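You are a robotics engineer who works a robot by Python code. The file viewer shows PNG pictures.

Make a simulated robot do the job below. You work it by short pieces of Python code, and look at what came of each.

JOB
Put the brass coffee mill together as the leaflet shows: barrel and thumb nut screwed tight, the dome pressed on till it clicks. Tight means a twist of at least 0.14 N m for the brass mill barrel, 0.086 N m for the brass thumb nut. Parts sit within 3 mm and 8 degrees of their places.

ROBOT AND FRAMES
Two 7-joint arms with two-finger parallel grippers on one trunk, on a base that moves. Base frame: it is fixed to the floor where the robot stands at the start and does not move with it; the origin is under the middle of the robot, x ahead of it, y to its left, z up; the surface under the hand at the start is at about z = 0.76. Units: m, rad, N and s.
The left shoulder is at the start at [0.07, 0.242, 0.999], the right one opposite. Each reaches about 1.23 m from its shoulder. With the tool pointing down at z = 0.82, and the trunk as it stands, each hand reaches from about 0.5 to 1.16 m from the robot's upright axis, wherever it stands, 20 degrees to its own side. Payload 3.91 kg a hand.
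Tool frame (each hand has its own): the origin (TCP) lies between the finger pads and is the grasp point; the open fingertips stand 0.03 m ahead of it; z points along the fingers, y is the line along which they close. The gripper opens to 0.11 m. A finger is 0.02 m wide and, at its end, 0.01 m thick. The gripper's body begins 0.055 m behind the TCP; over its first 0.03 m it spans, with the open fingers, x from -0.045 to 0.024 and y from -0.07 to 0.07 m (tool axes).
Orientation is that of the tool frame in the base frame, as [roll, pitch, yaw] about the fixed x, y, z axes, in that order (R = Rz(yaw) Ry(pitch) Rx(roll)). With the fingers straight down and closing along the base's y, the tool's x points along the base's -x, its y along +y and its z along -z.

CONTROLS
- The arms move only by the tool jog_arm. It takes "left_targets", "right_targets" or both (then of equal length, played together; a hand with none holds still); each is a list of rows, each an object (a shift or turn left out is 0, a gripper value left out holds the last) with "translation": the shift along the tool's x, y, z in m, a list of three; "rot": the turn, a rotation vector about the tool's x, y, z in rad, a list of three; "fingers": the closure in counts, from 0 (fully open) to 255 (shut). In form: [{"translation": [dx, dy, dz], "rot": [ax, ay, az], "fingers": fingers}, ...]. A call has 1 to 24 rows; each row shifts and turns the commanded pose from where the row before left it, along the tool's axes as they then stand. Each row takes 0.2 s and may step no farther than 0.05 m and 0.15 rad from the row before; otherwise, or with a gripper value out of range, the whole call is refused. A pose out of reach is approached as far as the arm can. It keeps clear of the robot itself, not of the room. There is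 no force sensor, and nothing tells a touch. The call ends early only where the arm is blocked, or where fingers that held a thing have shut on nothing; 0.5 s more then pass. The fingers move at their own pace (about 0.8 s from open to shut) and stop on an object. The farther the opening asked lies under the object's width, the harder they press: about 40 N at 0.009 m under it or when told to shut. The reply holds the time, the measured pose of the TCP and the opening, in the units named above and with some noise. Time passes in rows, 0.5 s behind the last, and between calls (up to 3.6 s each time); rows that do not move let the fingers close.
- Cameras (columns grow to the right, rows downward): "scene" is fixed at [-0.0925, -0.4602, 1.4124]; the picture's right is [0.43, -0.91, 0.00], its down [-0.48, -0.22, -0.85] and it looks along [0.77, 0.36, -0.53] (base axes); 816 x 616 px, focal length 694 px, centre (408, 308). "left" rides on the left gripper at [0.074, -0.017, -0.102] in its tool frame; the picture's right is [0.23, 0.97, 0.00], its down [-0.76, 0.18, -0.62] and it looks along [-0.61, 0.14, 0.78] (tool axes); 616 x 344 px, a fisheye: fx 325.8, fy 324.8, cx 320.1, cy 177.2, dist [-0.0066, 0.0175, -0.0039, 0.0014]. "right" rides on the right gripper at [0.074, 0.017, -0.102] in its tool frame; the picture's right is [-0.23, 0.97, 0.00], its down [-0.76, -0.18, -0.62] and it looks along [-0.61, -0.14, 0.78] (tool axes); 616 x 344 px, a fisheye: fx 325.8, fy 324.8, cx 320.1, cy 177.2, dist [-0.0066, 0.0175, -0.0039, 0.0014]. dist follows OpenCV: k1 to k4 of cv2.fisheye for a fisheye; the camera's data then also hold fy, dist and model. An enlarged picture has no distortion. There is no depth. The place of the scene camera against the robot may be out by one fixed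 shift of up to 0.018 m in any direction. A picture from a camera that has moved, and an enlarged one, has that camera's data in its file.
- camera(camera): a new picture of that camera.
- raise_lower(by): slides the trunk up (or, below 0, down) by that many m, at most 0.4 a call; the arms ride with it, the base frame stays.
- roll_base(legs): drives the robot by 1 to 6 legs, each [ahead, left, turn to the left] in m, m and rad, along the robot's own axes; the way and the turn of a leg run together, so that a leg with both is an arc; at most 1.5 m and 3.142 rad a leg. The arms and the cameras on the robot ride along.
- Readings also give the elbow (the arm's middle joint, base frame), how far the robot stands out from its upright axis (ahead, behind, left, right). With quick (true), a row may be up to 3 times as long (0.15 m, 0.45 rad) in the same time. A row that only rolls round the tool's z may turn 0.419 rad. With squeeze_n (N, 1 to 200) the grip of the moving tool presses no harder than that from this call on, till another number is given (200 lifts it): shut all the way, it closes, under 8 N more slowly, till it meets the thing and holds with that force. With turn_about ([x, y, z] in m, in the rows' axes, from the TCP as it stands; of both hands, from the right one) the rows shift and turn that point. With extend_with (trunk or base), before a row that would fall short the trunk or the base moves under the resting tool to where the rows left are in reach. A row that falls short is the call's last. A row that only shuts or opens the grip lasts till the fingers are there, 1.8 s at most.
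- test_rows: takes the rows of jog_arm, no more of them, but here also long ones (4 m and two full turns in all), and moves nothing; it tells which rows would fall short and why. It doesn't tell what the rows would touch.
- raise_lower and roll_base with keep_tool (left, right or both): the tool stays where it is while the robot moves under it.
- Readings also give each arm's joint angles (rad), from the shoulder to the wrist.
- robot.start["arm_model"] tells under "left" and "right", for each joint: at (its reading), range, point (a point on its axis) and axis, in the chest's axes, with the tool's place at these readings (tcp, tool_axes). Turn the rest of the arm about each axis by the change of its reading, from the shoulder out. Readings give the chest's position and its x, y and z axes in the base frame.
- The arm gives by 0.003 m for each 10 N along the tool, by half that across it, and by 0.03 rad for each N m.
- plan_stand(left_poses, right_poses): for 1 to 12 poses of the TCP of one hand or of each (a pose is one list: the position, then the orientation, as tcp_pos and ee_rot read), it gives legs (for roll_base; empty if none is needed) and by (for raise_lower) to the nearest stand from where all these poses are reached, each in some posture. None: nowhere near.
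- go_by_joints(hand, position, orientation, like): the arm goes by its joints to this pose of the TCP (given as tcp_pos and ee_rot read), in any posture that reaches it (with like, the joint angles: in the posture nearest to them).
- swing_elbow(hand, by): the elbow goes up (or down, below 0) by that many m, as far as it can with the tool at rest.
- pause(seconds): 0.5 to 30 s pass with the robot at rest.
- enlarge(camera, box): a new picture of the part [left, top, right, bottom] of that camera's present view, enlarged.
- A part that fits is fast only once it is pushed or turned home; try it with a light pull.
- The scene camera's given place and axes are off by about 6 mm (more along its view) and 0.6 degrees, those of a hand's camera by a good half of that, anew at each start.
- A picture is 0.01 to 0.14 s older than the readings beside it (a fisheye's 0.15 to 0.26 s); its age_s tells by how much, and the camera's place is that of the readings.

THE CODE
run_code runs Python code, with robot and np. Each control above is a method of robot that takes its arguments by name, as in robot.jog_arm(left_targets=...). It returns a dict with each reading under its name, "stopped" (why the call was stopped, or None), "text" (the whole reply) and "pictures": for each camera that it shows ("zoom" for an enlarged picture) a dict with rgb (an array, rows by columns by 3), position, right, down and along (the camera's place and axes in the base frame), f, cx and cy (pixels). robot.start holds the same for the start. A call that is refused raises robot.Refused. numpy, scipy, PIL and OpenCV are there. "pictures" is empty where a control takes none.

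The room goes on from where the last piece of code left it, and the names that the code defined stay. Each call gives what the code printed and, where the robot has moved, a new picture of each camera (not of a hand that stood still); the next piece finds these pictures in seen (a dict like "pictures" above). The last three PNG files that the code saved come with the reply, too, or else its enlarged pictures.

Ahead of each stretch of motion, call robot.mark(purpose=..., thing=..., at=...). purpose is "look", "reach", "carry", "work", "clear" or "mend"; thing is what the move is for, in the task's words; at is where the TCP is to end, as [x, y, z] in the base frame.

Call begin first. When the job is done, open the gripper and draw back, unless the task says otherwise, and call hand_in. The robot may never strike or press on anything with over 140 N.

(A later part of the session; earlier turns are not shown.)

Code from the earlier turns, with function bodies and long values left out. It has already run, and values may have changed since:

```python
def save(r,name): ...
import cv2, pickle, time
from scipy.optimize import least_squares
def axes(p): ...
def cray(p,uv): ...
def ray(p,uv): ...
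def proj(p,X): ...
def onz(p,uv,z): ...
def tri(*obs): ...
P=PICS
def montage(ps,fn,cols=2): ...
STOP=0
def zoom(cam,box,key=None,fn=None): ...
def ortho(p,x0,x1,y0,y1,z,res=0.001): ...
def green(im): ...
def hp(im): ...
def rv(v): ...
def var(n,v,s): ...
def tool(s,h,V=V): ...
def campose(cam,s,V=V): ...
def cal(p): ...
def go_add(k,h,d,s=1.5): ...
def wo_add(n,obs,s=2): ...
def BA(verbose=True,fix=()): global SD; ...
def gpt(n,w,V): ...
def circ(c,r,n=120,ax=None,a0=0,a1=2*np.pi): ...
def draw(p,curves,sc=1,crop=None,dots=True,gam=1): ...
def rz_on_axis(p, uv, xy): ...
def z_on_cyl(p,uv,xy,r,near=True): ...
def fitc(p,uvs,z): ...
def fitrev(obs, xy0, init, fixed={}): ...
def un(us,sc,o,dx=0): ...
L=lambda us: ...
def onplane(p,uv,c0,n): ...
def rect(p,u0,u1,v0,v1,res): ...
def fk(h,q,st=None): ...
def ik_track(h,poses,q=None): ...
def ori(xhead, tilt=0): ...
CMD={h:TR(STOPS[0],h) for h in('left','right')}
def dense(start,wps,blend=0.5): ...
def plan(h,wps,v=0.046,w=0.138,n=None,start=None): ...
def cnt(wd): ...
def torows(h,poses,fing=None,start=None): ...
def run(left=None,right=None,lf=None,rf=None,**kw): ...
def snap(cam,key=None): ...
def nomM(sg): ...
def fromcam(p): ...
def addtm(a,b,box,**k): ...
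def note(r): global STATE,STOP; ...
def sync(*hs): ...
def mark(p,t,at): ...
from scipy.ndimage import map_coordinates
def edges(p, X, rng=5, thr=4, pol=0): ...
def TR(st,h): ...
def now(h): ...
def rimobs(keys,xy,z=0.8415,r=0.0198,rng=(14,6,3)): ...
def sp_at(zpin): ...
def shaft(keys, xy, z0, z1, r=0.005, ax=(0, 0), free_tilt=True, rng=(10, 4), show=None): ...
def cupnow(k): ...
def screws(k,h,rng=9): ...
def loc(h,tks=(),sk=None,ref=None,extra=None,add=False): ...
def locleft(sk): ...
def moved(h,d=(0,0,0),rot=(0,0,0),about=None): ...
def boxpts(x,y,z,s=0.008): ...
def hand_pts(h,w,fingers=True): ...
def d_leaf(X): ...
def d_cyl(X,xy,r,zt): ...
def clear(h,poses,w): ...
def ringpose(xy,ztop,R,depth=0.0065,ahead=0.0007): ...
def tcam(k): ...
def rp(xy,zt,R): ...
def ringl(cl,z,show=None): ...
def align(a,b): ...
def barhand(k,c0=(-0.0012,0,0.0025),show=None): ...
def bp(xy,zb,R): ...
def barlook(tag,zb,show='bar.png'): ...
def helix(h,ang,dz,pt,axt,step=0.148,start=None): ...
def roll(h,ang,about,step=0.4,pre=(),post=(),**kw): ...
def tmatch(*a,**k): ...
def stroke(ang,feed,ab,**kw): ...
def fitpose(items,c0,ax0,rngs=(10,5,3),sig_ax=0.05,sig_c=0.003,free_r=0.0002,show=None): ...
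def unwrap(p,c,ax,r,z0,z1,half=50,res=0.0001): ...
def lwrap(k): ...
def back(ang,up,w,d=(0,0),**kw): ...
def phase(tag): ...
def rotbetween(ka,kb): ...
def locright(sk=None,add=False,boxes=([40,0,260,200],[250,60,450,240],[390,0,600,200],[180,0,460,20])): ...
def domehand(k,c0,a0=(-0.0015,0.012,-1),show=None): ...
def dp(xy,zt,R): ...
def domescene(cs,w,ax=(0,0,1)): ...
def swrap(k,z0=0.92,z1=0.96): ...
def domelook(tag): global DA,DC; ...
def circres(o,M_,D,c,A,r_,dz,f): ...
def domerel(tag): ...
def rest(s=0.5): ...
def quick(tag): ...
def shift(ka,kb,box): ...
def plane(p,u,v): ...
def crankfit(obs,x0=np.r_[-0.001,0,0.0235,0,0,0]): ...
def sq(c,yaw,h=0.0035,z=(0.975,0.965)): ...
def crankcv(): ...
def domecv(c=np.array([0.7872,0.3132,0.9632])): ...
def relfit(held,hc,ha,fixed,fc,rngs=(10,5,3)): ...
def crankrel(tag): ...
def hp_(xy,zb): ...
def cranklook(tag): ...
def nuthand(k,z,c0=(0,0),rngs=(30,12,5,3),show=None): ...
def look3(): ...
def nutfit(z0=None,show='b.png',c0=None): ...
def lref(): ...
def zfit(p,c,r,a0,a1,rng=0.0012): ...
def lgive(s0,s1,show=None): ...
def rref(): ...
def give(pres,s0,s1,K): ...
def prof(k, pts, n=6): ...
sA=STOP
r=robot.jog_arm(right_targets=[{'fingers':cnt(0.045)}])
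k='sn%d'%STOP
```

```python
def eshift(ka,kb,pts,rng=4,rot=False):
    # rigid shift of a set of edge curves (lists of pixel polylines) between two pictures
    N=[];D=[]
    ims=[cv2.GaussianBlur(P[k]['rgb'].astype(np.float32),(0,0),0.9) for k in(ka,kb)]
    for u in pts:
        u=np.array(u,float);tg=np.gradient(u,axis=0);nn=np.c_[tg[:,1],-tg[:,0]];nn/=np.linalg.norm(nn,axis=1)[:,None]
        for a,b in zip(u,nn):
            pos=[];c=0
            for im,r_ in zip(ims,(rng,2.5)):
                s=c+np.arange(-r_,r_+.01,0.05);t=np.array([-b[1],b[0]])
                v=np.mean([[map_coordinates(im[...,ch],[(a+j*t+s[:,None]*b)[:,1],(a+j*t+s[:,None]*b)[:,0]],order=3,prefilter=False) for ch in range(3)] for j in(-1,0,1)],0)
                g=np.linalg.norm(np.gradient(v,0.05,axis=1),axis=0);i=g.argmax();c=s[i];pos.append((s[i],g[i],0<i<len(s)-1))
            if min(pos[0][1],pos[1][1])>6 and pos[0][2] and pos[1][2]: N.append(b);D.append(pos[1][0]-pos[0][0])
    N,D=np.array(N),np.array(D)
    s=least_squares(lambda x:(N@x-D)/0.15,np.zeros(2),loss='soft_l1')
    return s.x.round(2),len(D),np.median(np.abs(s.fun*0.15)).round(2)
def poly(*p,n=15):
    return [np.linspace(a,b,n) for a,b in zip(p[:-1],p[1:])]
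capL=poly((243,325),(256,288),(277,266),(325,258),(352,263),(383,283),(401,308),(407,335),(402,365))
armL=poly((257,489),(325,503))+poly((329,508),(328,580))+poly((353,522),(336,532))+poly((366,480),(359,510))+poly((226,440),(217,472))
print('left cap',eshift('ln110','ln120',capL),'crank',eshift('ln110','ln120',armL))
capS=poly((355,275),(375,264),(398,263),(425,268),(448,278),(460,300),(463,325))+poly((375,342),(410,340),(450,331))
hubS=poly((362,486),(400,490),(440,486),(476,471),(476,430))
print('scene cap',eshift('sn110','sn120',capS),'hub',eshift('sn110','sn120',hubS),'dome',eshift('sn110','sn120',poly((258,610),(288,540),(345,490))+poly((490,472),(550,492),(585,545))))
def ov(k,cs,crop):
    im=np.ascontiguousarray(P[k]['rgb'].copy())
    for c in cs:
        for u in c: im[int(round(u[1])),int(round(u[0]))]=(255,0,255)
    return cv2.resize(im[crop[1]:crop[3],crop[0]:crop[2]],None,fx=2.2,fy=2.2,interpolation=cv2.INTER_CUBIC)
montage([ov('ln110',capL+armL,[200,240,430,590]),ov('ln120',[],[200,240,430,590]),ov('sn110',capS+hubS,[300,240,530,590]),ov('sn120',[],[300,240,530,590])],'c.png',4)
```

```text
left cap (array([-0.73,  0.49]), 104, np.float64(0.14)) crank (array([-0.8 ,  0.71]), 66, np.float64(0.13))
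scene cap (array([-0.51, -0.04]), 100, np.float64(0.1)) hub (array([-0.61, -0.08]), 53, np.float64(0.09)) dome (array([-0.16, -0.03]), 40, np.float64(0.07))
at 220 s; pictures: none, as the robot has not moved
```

View /workdir/runs/start0/c.png

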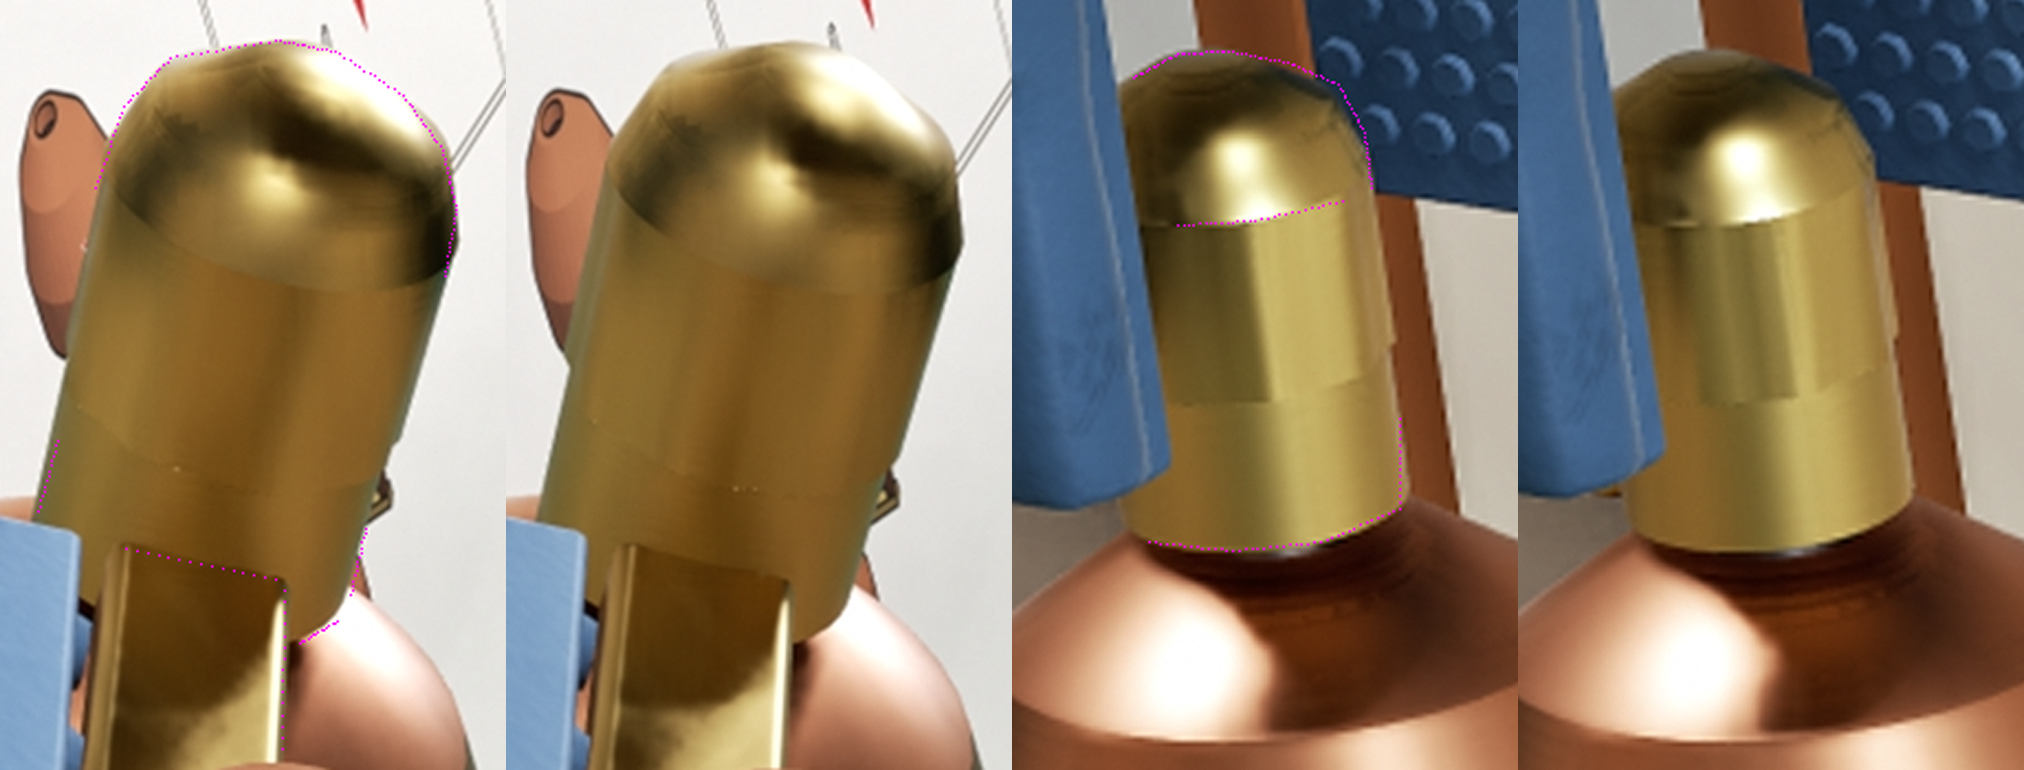

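```python
mark('work','brass thumb nut',CMD['right'][0])
Rr=CMD['right'][1];d=np.array([-0.0006,-0.0002,0])@Rr
roll('right',-1.67,[0,0,0],pre=[{'translation':[float(x) for x in d],'rot':[0,0,-0.14],'fingers':cnt(0.03)}])
rest();look3();lref();rref();lgive(110,STOP);S0=STOP
roll('right',0.3,[0,0,0],step=0.1,pre=[{'fingers':255}],squeeze_n=36)
lref();lgive(110,STOP)
rest();look3();lref();rref();lgive(110,STOP)
montage([draw(P[k],[],1,None,gam=0.6) for k in('rf%d'%S0,'rf%d'%STOP)],'b.png',2)
```

```text
stop 121 t 222.1 stopped: None chest [0.0093, 0.0054, 0.9988] [0.0098, 0.0058, 0.9999]
  left [0.7867 0.4086 0.9962] err mm [-2.  -0.6  1.3] rot mrad [-5.  2.  2.] w 0.0174 q [ 0.95  1.06 -0.64  1.57  2.63 -1.31  1.96] elbow [0.32 0.7  0.86]
  right [0.7862 0.3128 1.0084] err mm [-1.6  0.6  2.1] rot mrad [ 0. -0.  8.] w 0.0307 q [ 2.05 -0.12 -1.86  1.14 -1.    1.47  0.84] elbow [ 0.55 -0.14  1.23]
["right joints allow a turn about the tool's z of: [2.443, -3.84]"]
stop 122 t 222.6 stopped: None chest [0.0095, 0.0053, 0.9988] [0.01, 0.0057, 0.9999]
  left [0.7869 0.4084 0.9962] err mm [-1.8 -0.8  1.3] rot mrad [-5.  2.  2.] w 0.0174 q [ 0.95  1.06 -0.64  1.57  2.63 -1.31  1.96] elbow [0.32 0.7  0.86]
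  right [0.7863 0.3117 1.0084] err mm [-1.4 -0.6  2.1] rot mrad [1. 0. 3.] w 0.0307 q [ 2.04 -0.12 -1.86  1.14 -1.    1.47  0.85] elbow [ 0.55 -0.14  1.23]
110 122 knob shift mm [ 0.056 -0.096 -0.084] rot mrad [0.26 0.72 0.09] n 281 237 mad 0.19
stop 123 t 224.2 stopped: None chest [0.0094, 0.0053, 0.9986] [0.0099, 0.0057, 0.9999]
  left [0.7872 0.4084 0.9962] err mm [-1.5 -0.8  1.3] rot mrad [-5.  2.  4.] w 0.0174 q [ 0.95  1.06 -0.64  1.57  2.63 -1.31  1.96] elbow [0.32 0.7  0.86]
  right [0.7858 0.313  1.0064] err mm [-1.9  0.7  0.1] rot mrad [ 3. -0.  8.] w 0.0177 q [ 2.07 -0.13 -1.91  1.14 -0.95  1.44  1.12] elbow [ 0.54 -0.13  1.24]
["right joints allow a turn about the tool's z of: [2.094, -4.189]"]
110 123 knob shift mm [ 0.296  0.142 -0.15 ] rot mrad [0.15 0.28 0.43] n 281 237 mad 0.21
stop 124 t 224.7 stopped: None chest [0.0095, 0.0054, 0.9987] [0.01, 0.0058, 0.9999]
  left [0.7871 0.4085 0.9962] err mm [-1.6 -0.7  1.3] rot mrad [-5.  2.  5.] w 0.0174 q [ 0.95  1.06 -0.64  1.57  2.63 -1.31  1.96] elbow [0.31 0.7  0.86]
  right [0.7858 0.3131 1.0064] err mm [-1.9  0.8  0.1] rot mrad [2. 0. 8.] w 0.0177 q [ 2.07 -0.13 -1.91  1.14 -0.95  1.44  1.12] elbow [ 0.54 -0.13  1.24]
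110 124 knob shift mm [ 0.409  0.041 -0.157] rot mrad [-0.02  0.46  1.34] n 281 235 mad 0.22
at 225 s; pictures: scene, right, a.png, b.png
```

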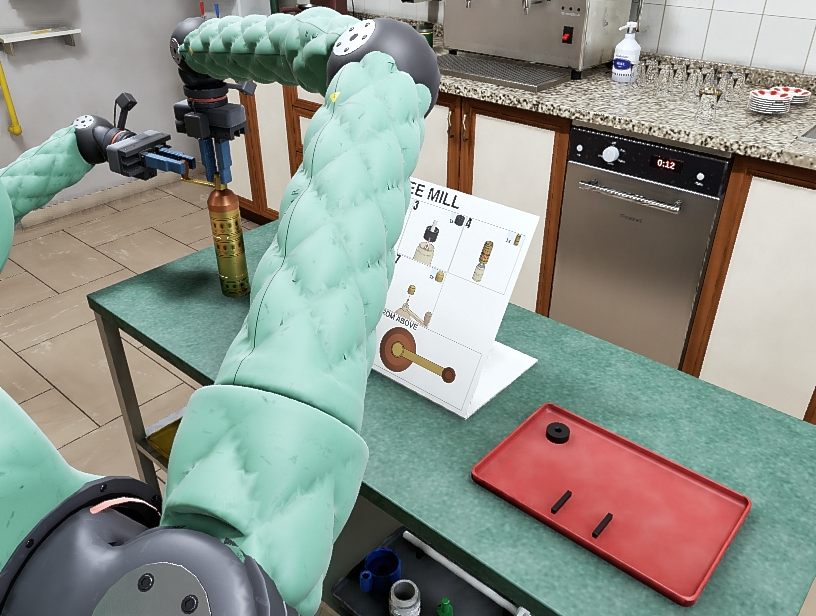

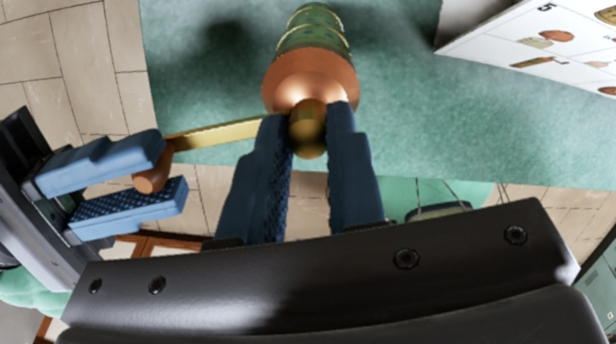

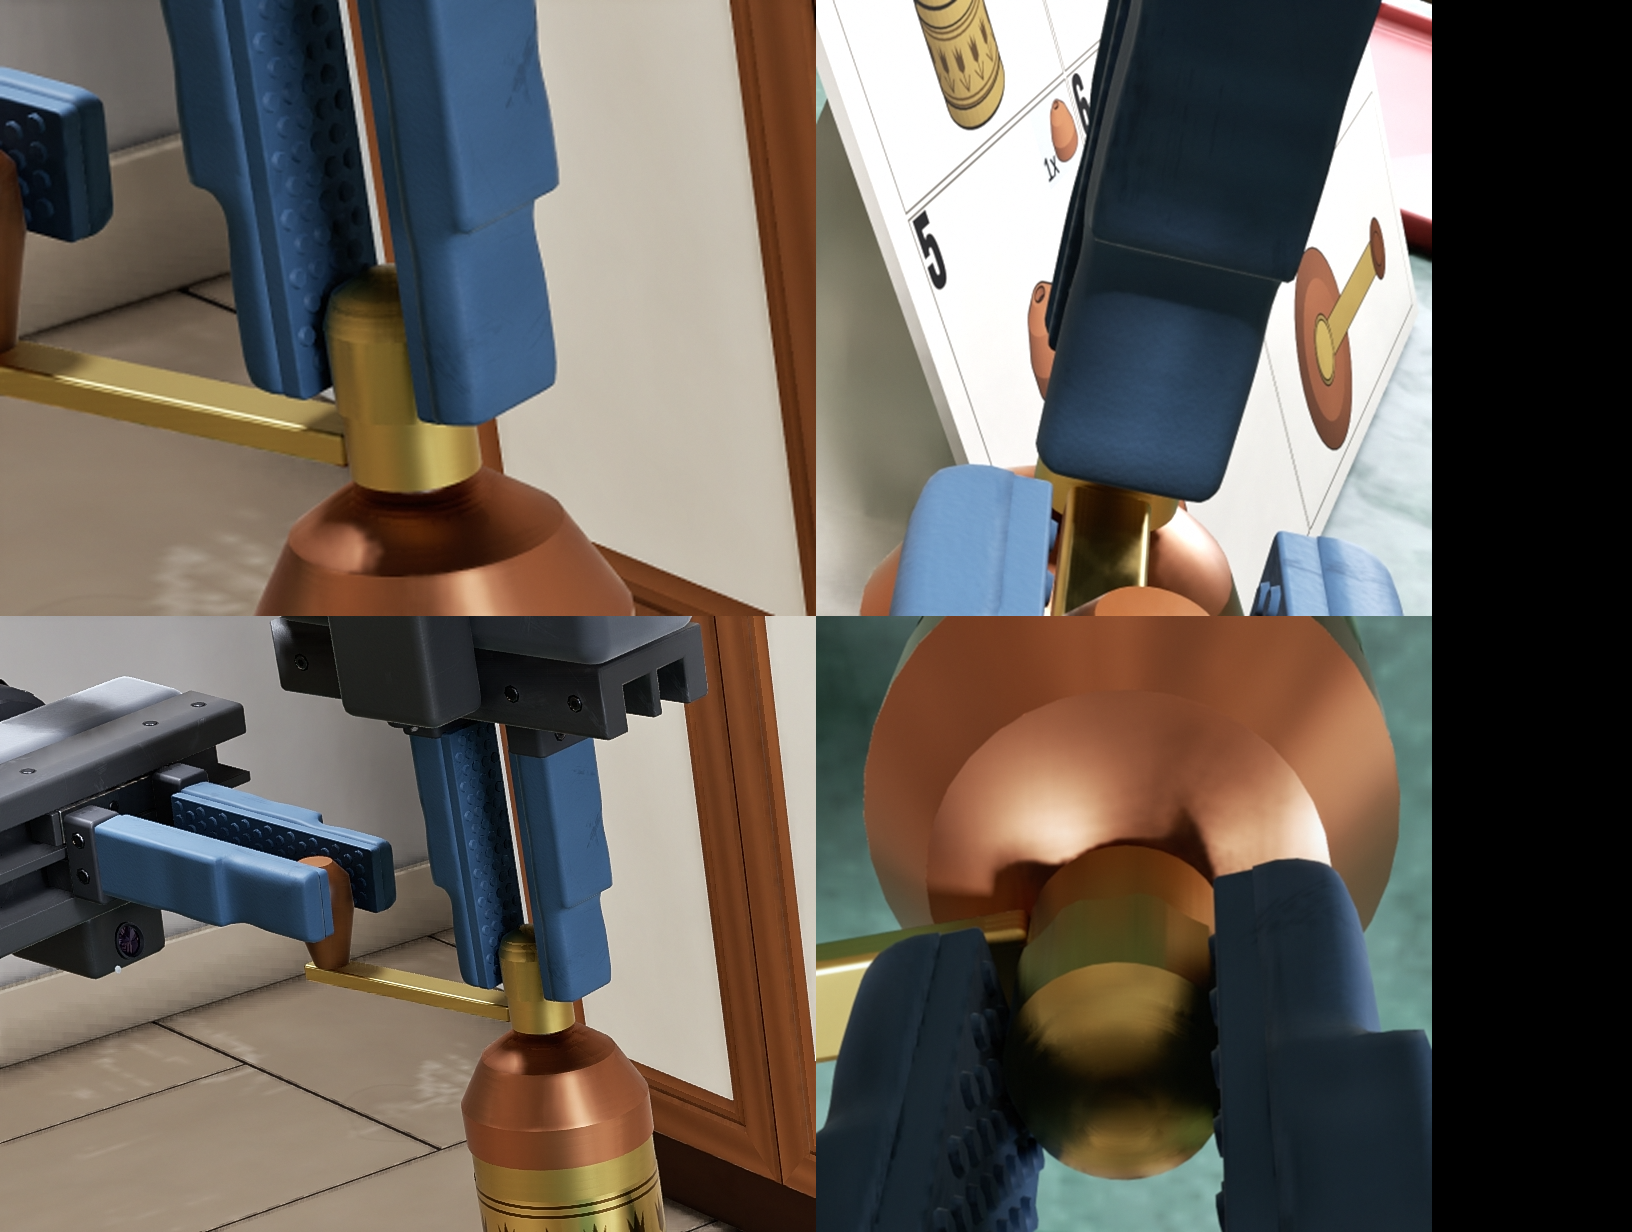

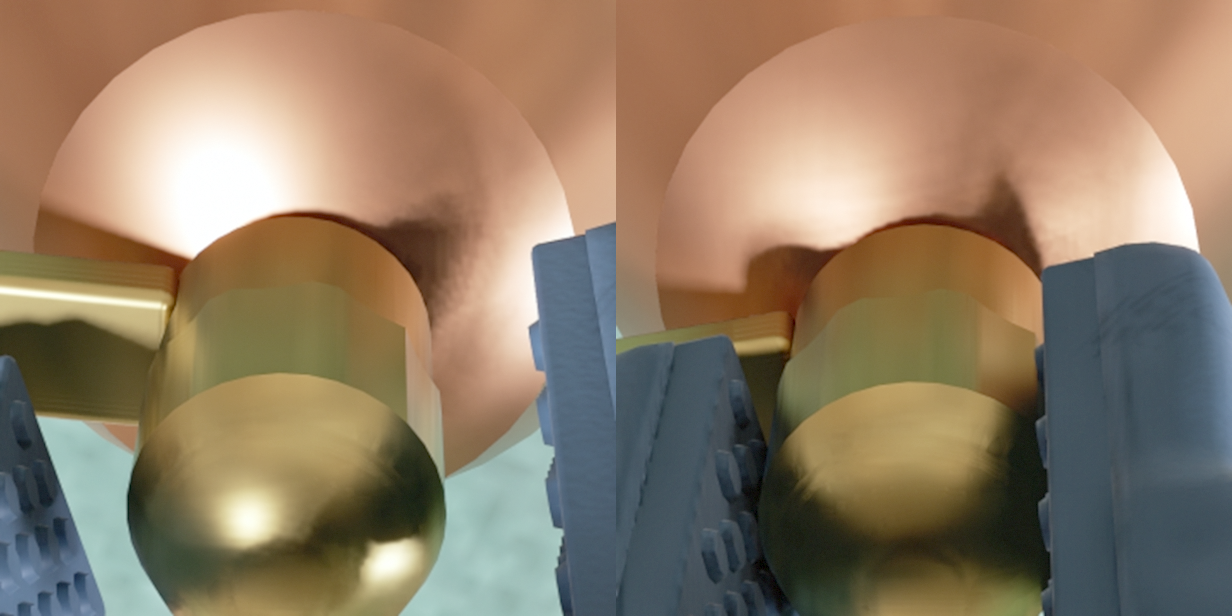

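```python
tr,Rr=CMD['right']
mark('work','brass thumb nut',tr-[0,0,0.001])
run(right=[(tr-[0,0,0.001],Rr)],squeeze_n=10)
rest();look3();lref();rref();lgive(110,STOP);S1=STOP
zoom('right',[20,90,340,250],'rw%d'%STOP)
print(now('left')[0],CMD['left'][0])
```

```text
stop 125 t 225.4 stopped: None chest [0.0092, 0.0053, 0.9988] [0.0097, 0.0057, 0.9999]
  left [0.787  0.4082 0.9962] err mm [-1.7 -1.   1.3] rot mrad [-5.  2.  4.] w 0.0174 q [ 0.95  1.06 -0.64  1.57  2.63 -1.31  1.96] elbow [0.32 0.7  0.86]
  right [0.7861 0.312  1.0067] err mm [-1.6 -0.3  1.4] rot mrad [2. 4. 3.] w 0.0184 q [ 2.07 -0.13 -1.91  1.14 -0.95  1.44  1.13] elbow [ 0.54 -0.14  1.24]
stop 126 t 225.9 stopped: None chest [0.009, 0.0053, 0.9987] [0.0095, 0.0057, 0.9999]
  left [0.787  0.4083 0.9962] err mm [-1.7 -0.9  1.3] rot mrad [-5.  2.  4.] w 0.0174 q [ 0.95  1.06 -0.64  1.57  2.63 -1.31  1.96] elbow [0.32 0.7  0.86]
  right [0.7861 0.312  1.0067] err mm [-1.6 -0.3  1.4] rot mrad [2. 4. 3.] w 0.0184 q [ 2.07 -0.13 -1.91  1.14 -0.95  1.44  1.13] elbow [ 0.54 -0.14  1.24]
110 126 knob shift mm [ 0.094 -0.323 -0.032] rot mrad [0.29 0.48 1.25] n 281 236 mad 0.21
[0.787  0.4083 0.9962] [0.7887 0.4092 0.9949]
at 226 s; pictures: scene, a.png
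```

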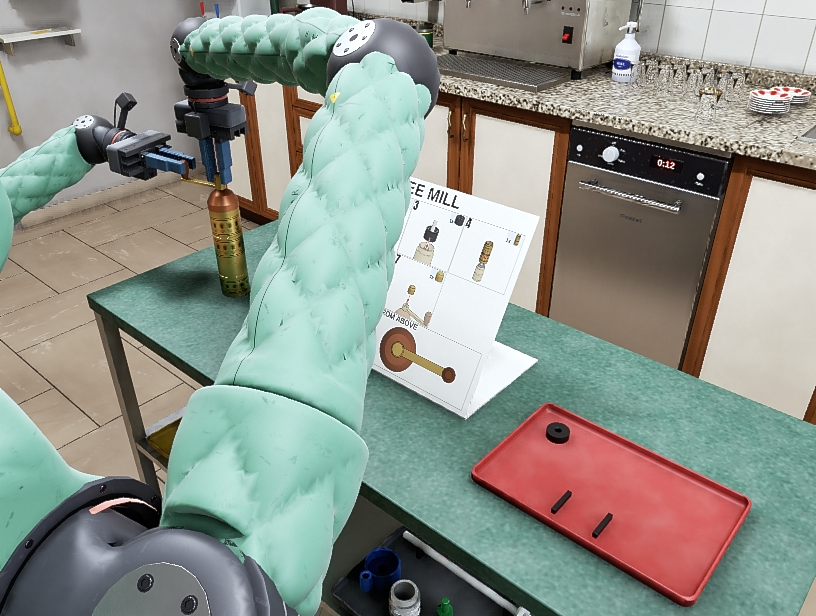

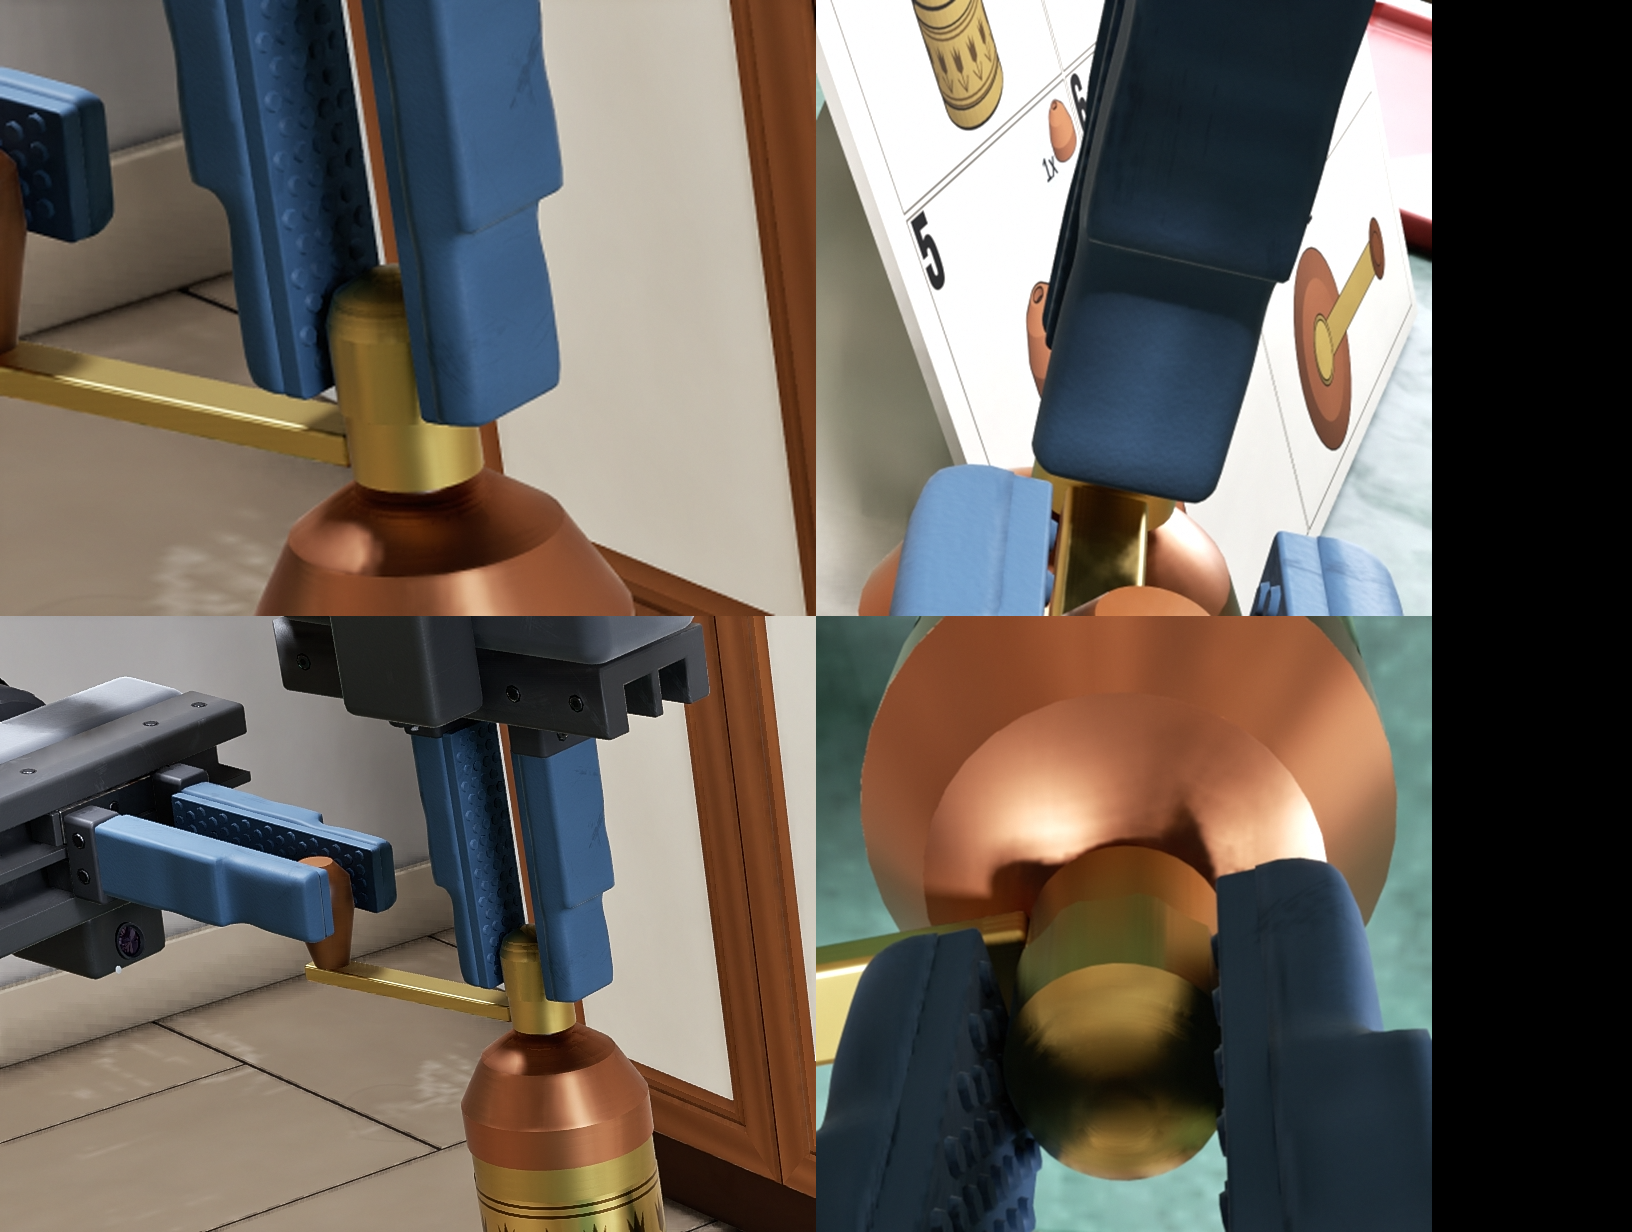

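```python
ax_=np.array([0.7880,0.3138,0.99])
ps=[moved('left',rot=(0,0,-np.radians(6.5)*f),about=ax_) for f in(0.25,0.7,1.0)]
print([p[0] for p in ps])
mark('work','crank',ps[-1][0])
run(left=ps)
rest();look3();lref();rref();zoom('right',[20,90,340,250],'rw%d'%STOP);S2=STOP
give(('rb','rc'),S1,S2,[0.7872,0.313,0.982])
montage([draw(P[k],[],1,None,gam=0.6) for k in('rf%d'%S1,'rf%d'%S2,'rw%d'%S1,'rw%d'%S2)],'b.png',2)
```

```text
[array([0.7914, 0.4091, 0.9949]), array([0.7963, 0.4088, 0.9949]), array([0.7995, 0.4085, 0.9949])]
stop 127 t 226.8 stopped: None chest [0.0098, 0.0052, 0.999] [0.0101, 0.0055, 0.9999]
  left [0.7981 0.4074 0.9964] err mm [-1.4 -1.1  1.5] rot mrad [-5. -1.  4.] w 0.0174 q [ 0.96  0.97 -0.58  1.49  2.6  -1.46  1.98] elbow [0.35 0.68 0.84]
  right [0.7864 0.3125 1.0056] err mm [-1.3  0.2  0.4] rot mrad [ 3.  0. -1.] w 0.0179 q [ 2.07 -0.13 -1.91  1.14 -0.95  1.44  1.13] elbow [ 0.54 -0.14  1.25]
stop 128 t 227.3 stopped: None chest [0.0097, 0.0052, 0.999] [0.01, 0.0055, 0.9999]
  left [0.7981 0.407  0.9966] err mm [-1.4 -1.5  1.7] rot mrad [-4. -1.  3.] w 0.0174 q [ 0.96  0.97 -0.58  1.49  2.6  -1.46  1.98] elbow [0.35 0.68 0.84]
  right [0.7862 0.3122 1.0057] err mm [-1.5 -0.1  0.4] rot mrad [ 3.  0. -0.] w 0.0179 q [ 2.07 -0.13 -1.91  1.14 -0.95  1.44  1.13] elbow [ 0.54 -0.14  1.25]
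126 128 shift mm [ 0.065 -0.024 -0.272] rot mrad [ 0.49 -3.18 -4.21] n 311 99 mad 0.47
at 227 s; pictures: scene, left, a.png, b.png
```

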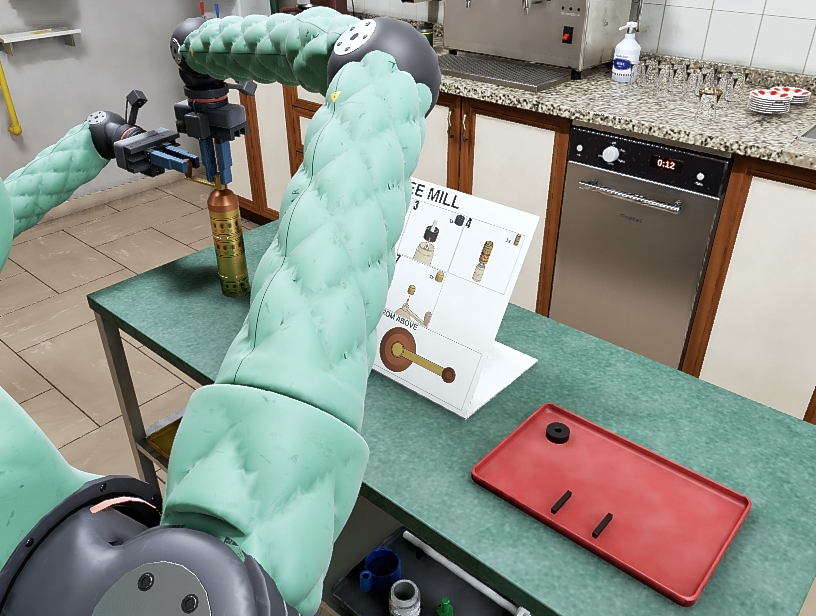

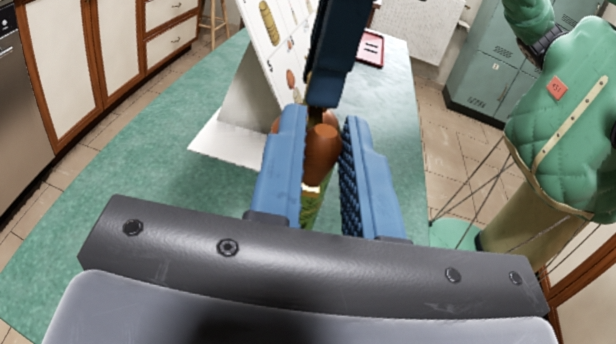

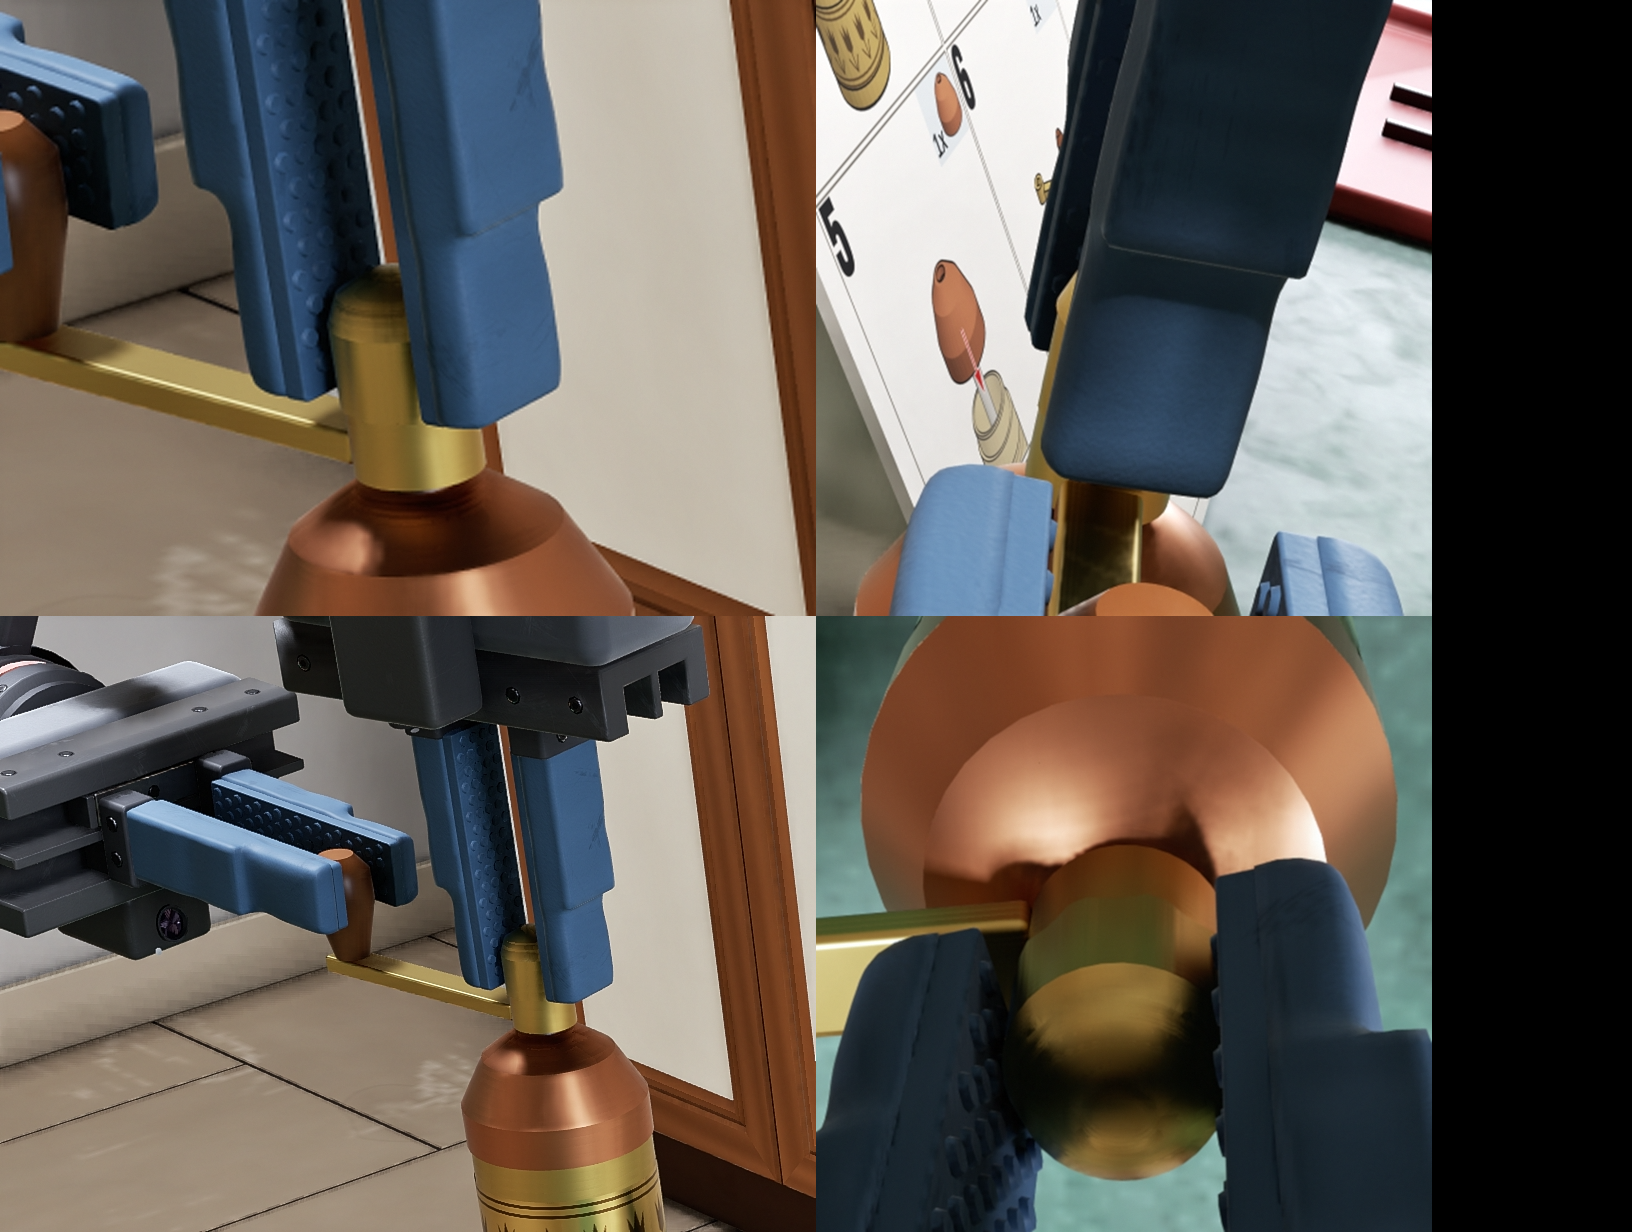

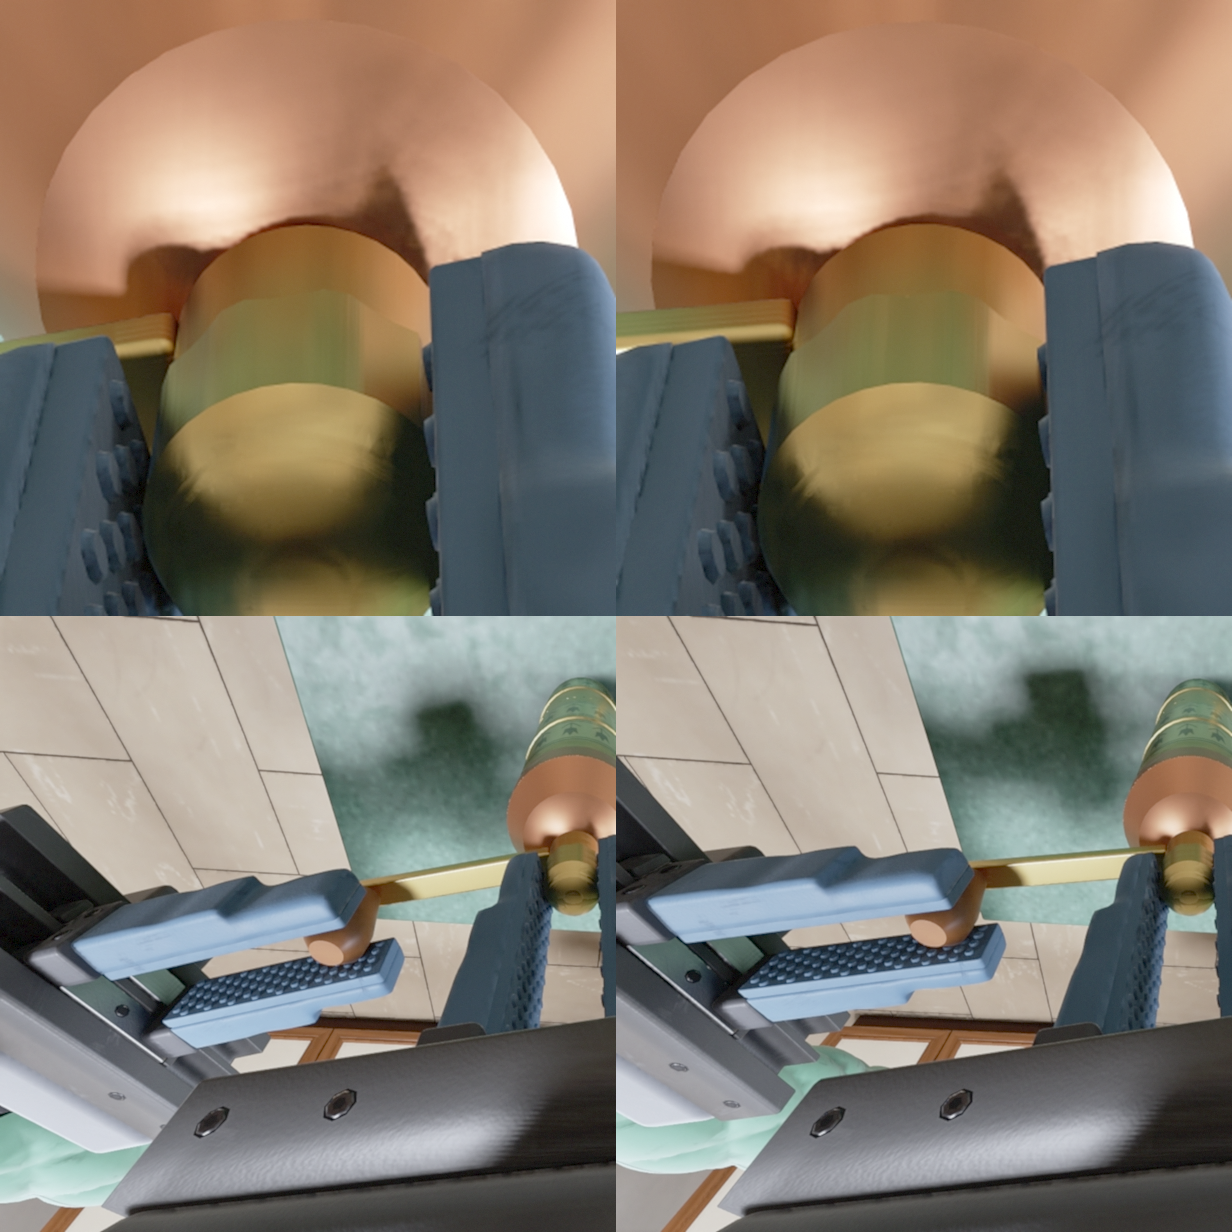

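```python
def efind(k,pts,off,rng):
    im=cv2.GaussianBlur(P[k]['rgb'].astype(np.float32),(0,0),0.9);out=[]
    s=np.arange(-rng,rng+.01,0.05)
    for a,b in pts:
        t=np.array([-b[1],b[0]]);v=0
        for j in(-1,0,1):
            q=a+off+j*t+s[:,None]*b;v=v+np.array([map_coordinates(im[...,ch],[q[:,1],q[:,0]],order=3,prefilter=False) for ch in range(3)])/3
        g=np.linalg.norm(np.gradient(v,0.05,axis=1),axis=0);i=g.argmax();out.append(s[i] if(g[i]>6 and 0<i<len(s)-1) else np.nan)
    return np.array(out)
def emodel(k,curves,rng=4):
    pts=[]
    for u in curves:
        tg=np.gradient(u,axis=0);nn=np.c_[tg[:,1],-tg[:,0]];nn/=np.linalg.norm(nn,axis=1)[:,None];pts+=list(zip(u,nn))
    d=efind(k,pts,np.zeros(2),rng);return [(a+x*b,b) for (a,b),x in zip(pts,d) if x==x]
def etrack(k,m,off=(0,0)):
    x=np.array(off,float);N=np.array([b for a,b in m])
    for rng,sc in((8,1.5),(4,0.6),(2,0.25)):
        d=efind(k,m,x,rng);ok=d==d
        s=least_squares(lambda y:(N[ok]@y-d[ok])/sc,np.zeros(2),loss='soft_l1');s=least_squares(lambda y:(N[ok]@y-d[ok])/sc,s.x,loss='cauchy');x=x+s.x
    return x,int((np.abs(s.fun)<1.5).sum())
mCapL=emodel('ln110',capL);mArmL=emodel('ln110',armL);mCapS=emodel('sn110',capS);mHubS=emodel('sn110',hubS)
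def conc(s):
    a,na=etrack('ln%d'%s,mCapL);b,nb=etrack('ln%d'%s,mArmL);c,nc=etrack('sn%d'%s,mCapS);d,nd=etrack('sn%d'%s,mHubS)
    print(s,'left cap',a.round(1),'hub-cap',(b-a).round(2),(na,nb),'| scene cap',c.round(1),'hub',d.round(1),'hub-cap',(d-c).round(2),(nc,nd))
for s in (96,98,100,102,104,106,108,112,113,115,120,122,124,128): conc(s)
```

```text
96 left cap [-6.  -8.7] hub-cap [0.03 5.38] (66, 40) | scene cap [ 0.7 -7.1] hub [ 1.9 -2.5] hub-cap [1.27 4.57] (30, 48)
98 left cap [-6.9  5.7] hub-cap [ 2.45 -9.46] (12, 25) | scene cap [ 3.4 -6.4] hub [ 3.6 -3.2] hub-cap [0.24 3.22] (60, 35)
100 left cap [-8.1 -5.4] hub-cap [0.68 2.43] (58, 32) | scene cap [-0.6 -7.1] hub [ 0.9 -4.5] hub-cap [1.55 2.65] (29, 43)
102 left cap [-3.8  5.4] hub-cap [-5.85 -9.38] (8, 32) | scene cap [ 7.6 -4.7] hub [ 7.5 -3.6] hub-cap [-0.02  1.02] (51, 40)
104 left cap [ 4.2 -2.6] hub-cap [-10.84   0.53] (10, 17) | scene cap [ 6.1 -5.5] hub [ 6.3 -2.6] hub-cap [0.25 2.91] (19, 46)
106 left cap [-1.  -2.7] hub-cap [0.54 0.11] (21, 42) | scene cap [ 5.4 -0.9] hub [ 5.1 -0.5] hub-cap [-0.25  0.41] (32, 38)
108 left cap [ 0.8 -0.1] hub-cap [ 0.39 -0.11] (33, 43) | scene cap [-1.5 -1.2] hub [-0.8 -1.4] hub-cap [ 0.68 -0.2 ] (23, 33)
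112 left cap [1.9 0.5] hub-cap [ 0.15 -0.06] (42, 46) | scene cap [-0.8 -0.6] hub [-1.4 -0.3] hub-cap [-0.62  0.31] (41, 42)
113 left cap [-2.8 -0.6] hub-cap [0.52 0.16] (46, 45) | scene cap [ 1.9 -1.7] hub [ 1.6 -1.6] hub-cap [-0.3   0.03] (54, 40)
115 left cap [2.1 0.9] hub-cap [0.73 0.23] (42, 44) | scene cap [-8.9 -1.5] hub [0. 0.] hub-cap [8.9  1.52] (3, 0)
120 left cap [-0.7  0.6] hub-cap [-0.09  0.24] (95, 53) | scene cap [-0.5 -0.1] hub [-0.5 -0.1] hub-cap [-0.02 -0.04] (94, 49)
122 left cap [-2.6  1.5] hub-cap [ 1.31 -0.61] (23, 38) | scene cap [ 0.2 -0.2] hub [-0.6 -0.1] hub-cap [-0.72  0.09] (73, 47)
124 left cap [ 1.4 -6.4] hub-cap [1.69 6.11] (15, 28) | scene cap [-0.3  1.2] hub [1.2 1. ] hub-cap [ 1.47 -0.24] (7, 32)
128 left cap [-8.1 -4.9] hub-cap [ 2.99 -2.05] (19, 29) | scene cap [9.1 0.1] hub [5.8 0.2] hub-cap [-3.21  0.12] (19, 42)
at 227 s; pictures: none, as the robot has not moved
```

```python
ax_=np.array([0.7880,0.3138,0.99])
ps=[moved('left',d=(0,0.0004*f,-0.0002*f),rot=(0,0,-np.radians(8.5)*f),about=ax_) for f in(0.25,0.7,1.0)]
mark('work','crank',ps[-1][0])
run(left=ps)
rest();look3();lref();rref();zoom('right',[20,90,340,250],'rw%d'%STOP);S3=STOP
give(('rb','rc'),S2,S3,[0.7872,0.313,0.982])
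montage([draw(P[k],[],2,[130,190,470,600],gam=0.6) for k in('rf%d'%S1,'rf%d'%S2,'rf%d'%S3)],'b.png',3)
```

```text
stop 129 t 228.3 stopped: None chest [0.01, 0.005, 0.999] [0.0104, 0.0053, 0.9999]
  left [0.8114 0.4056 0.9961] err mm [-2.  -0.6  1.4] rot mrad [ 3. -1. -0.] w 0.0174 q [ 1.03  0.9  -0.61  1.38  2.61 -1.65  1.97] elbow [0.39 0.65 0.84]
  right [0.7857 0.3123 1.006 ] err mm [-2.   0.   0.8] rot mrad [1. 3. 1.] w 0.018 q [ 2.07 -0.13 -1.91  1.14 -0.95  1.44  1.13] elbow [ 0.54 -0.14  1.25]
stop 130 t 228.8 stopped: None chest [0.01, 0.0051, 0.999] [0.0103, 0.0054, 0.9999]
  left [0.8116 0.4054 0.9961] err mm [-1.8 -0.7  1.4] rot mrad [ 2.  1. -2.] w 0.0174 q [ 1.03  0.9  -0.61  1.38  2.61 -1.65  1.97] elbow [0.39 0.65 0.84]
  right [0.7858 0.3121 1.006 ] err mm [-1.9 -0.2  0.7] rot mrad [ 2.  3. -0.] w 0.018 q [ 2.07 -0.13 -1.91  1.14 -0.95  1.44  1.13] elbow [ 0.54 -0.14  1.25]
128 130 shift mm [-0.325  0.028 -0.195] rot mrad [-1.98  1.71  0.74] n 298 81 mad 0.4
at 229 s; pictures: scene, left, a.png
```

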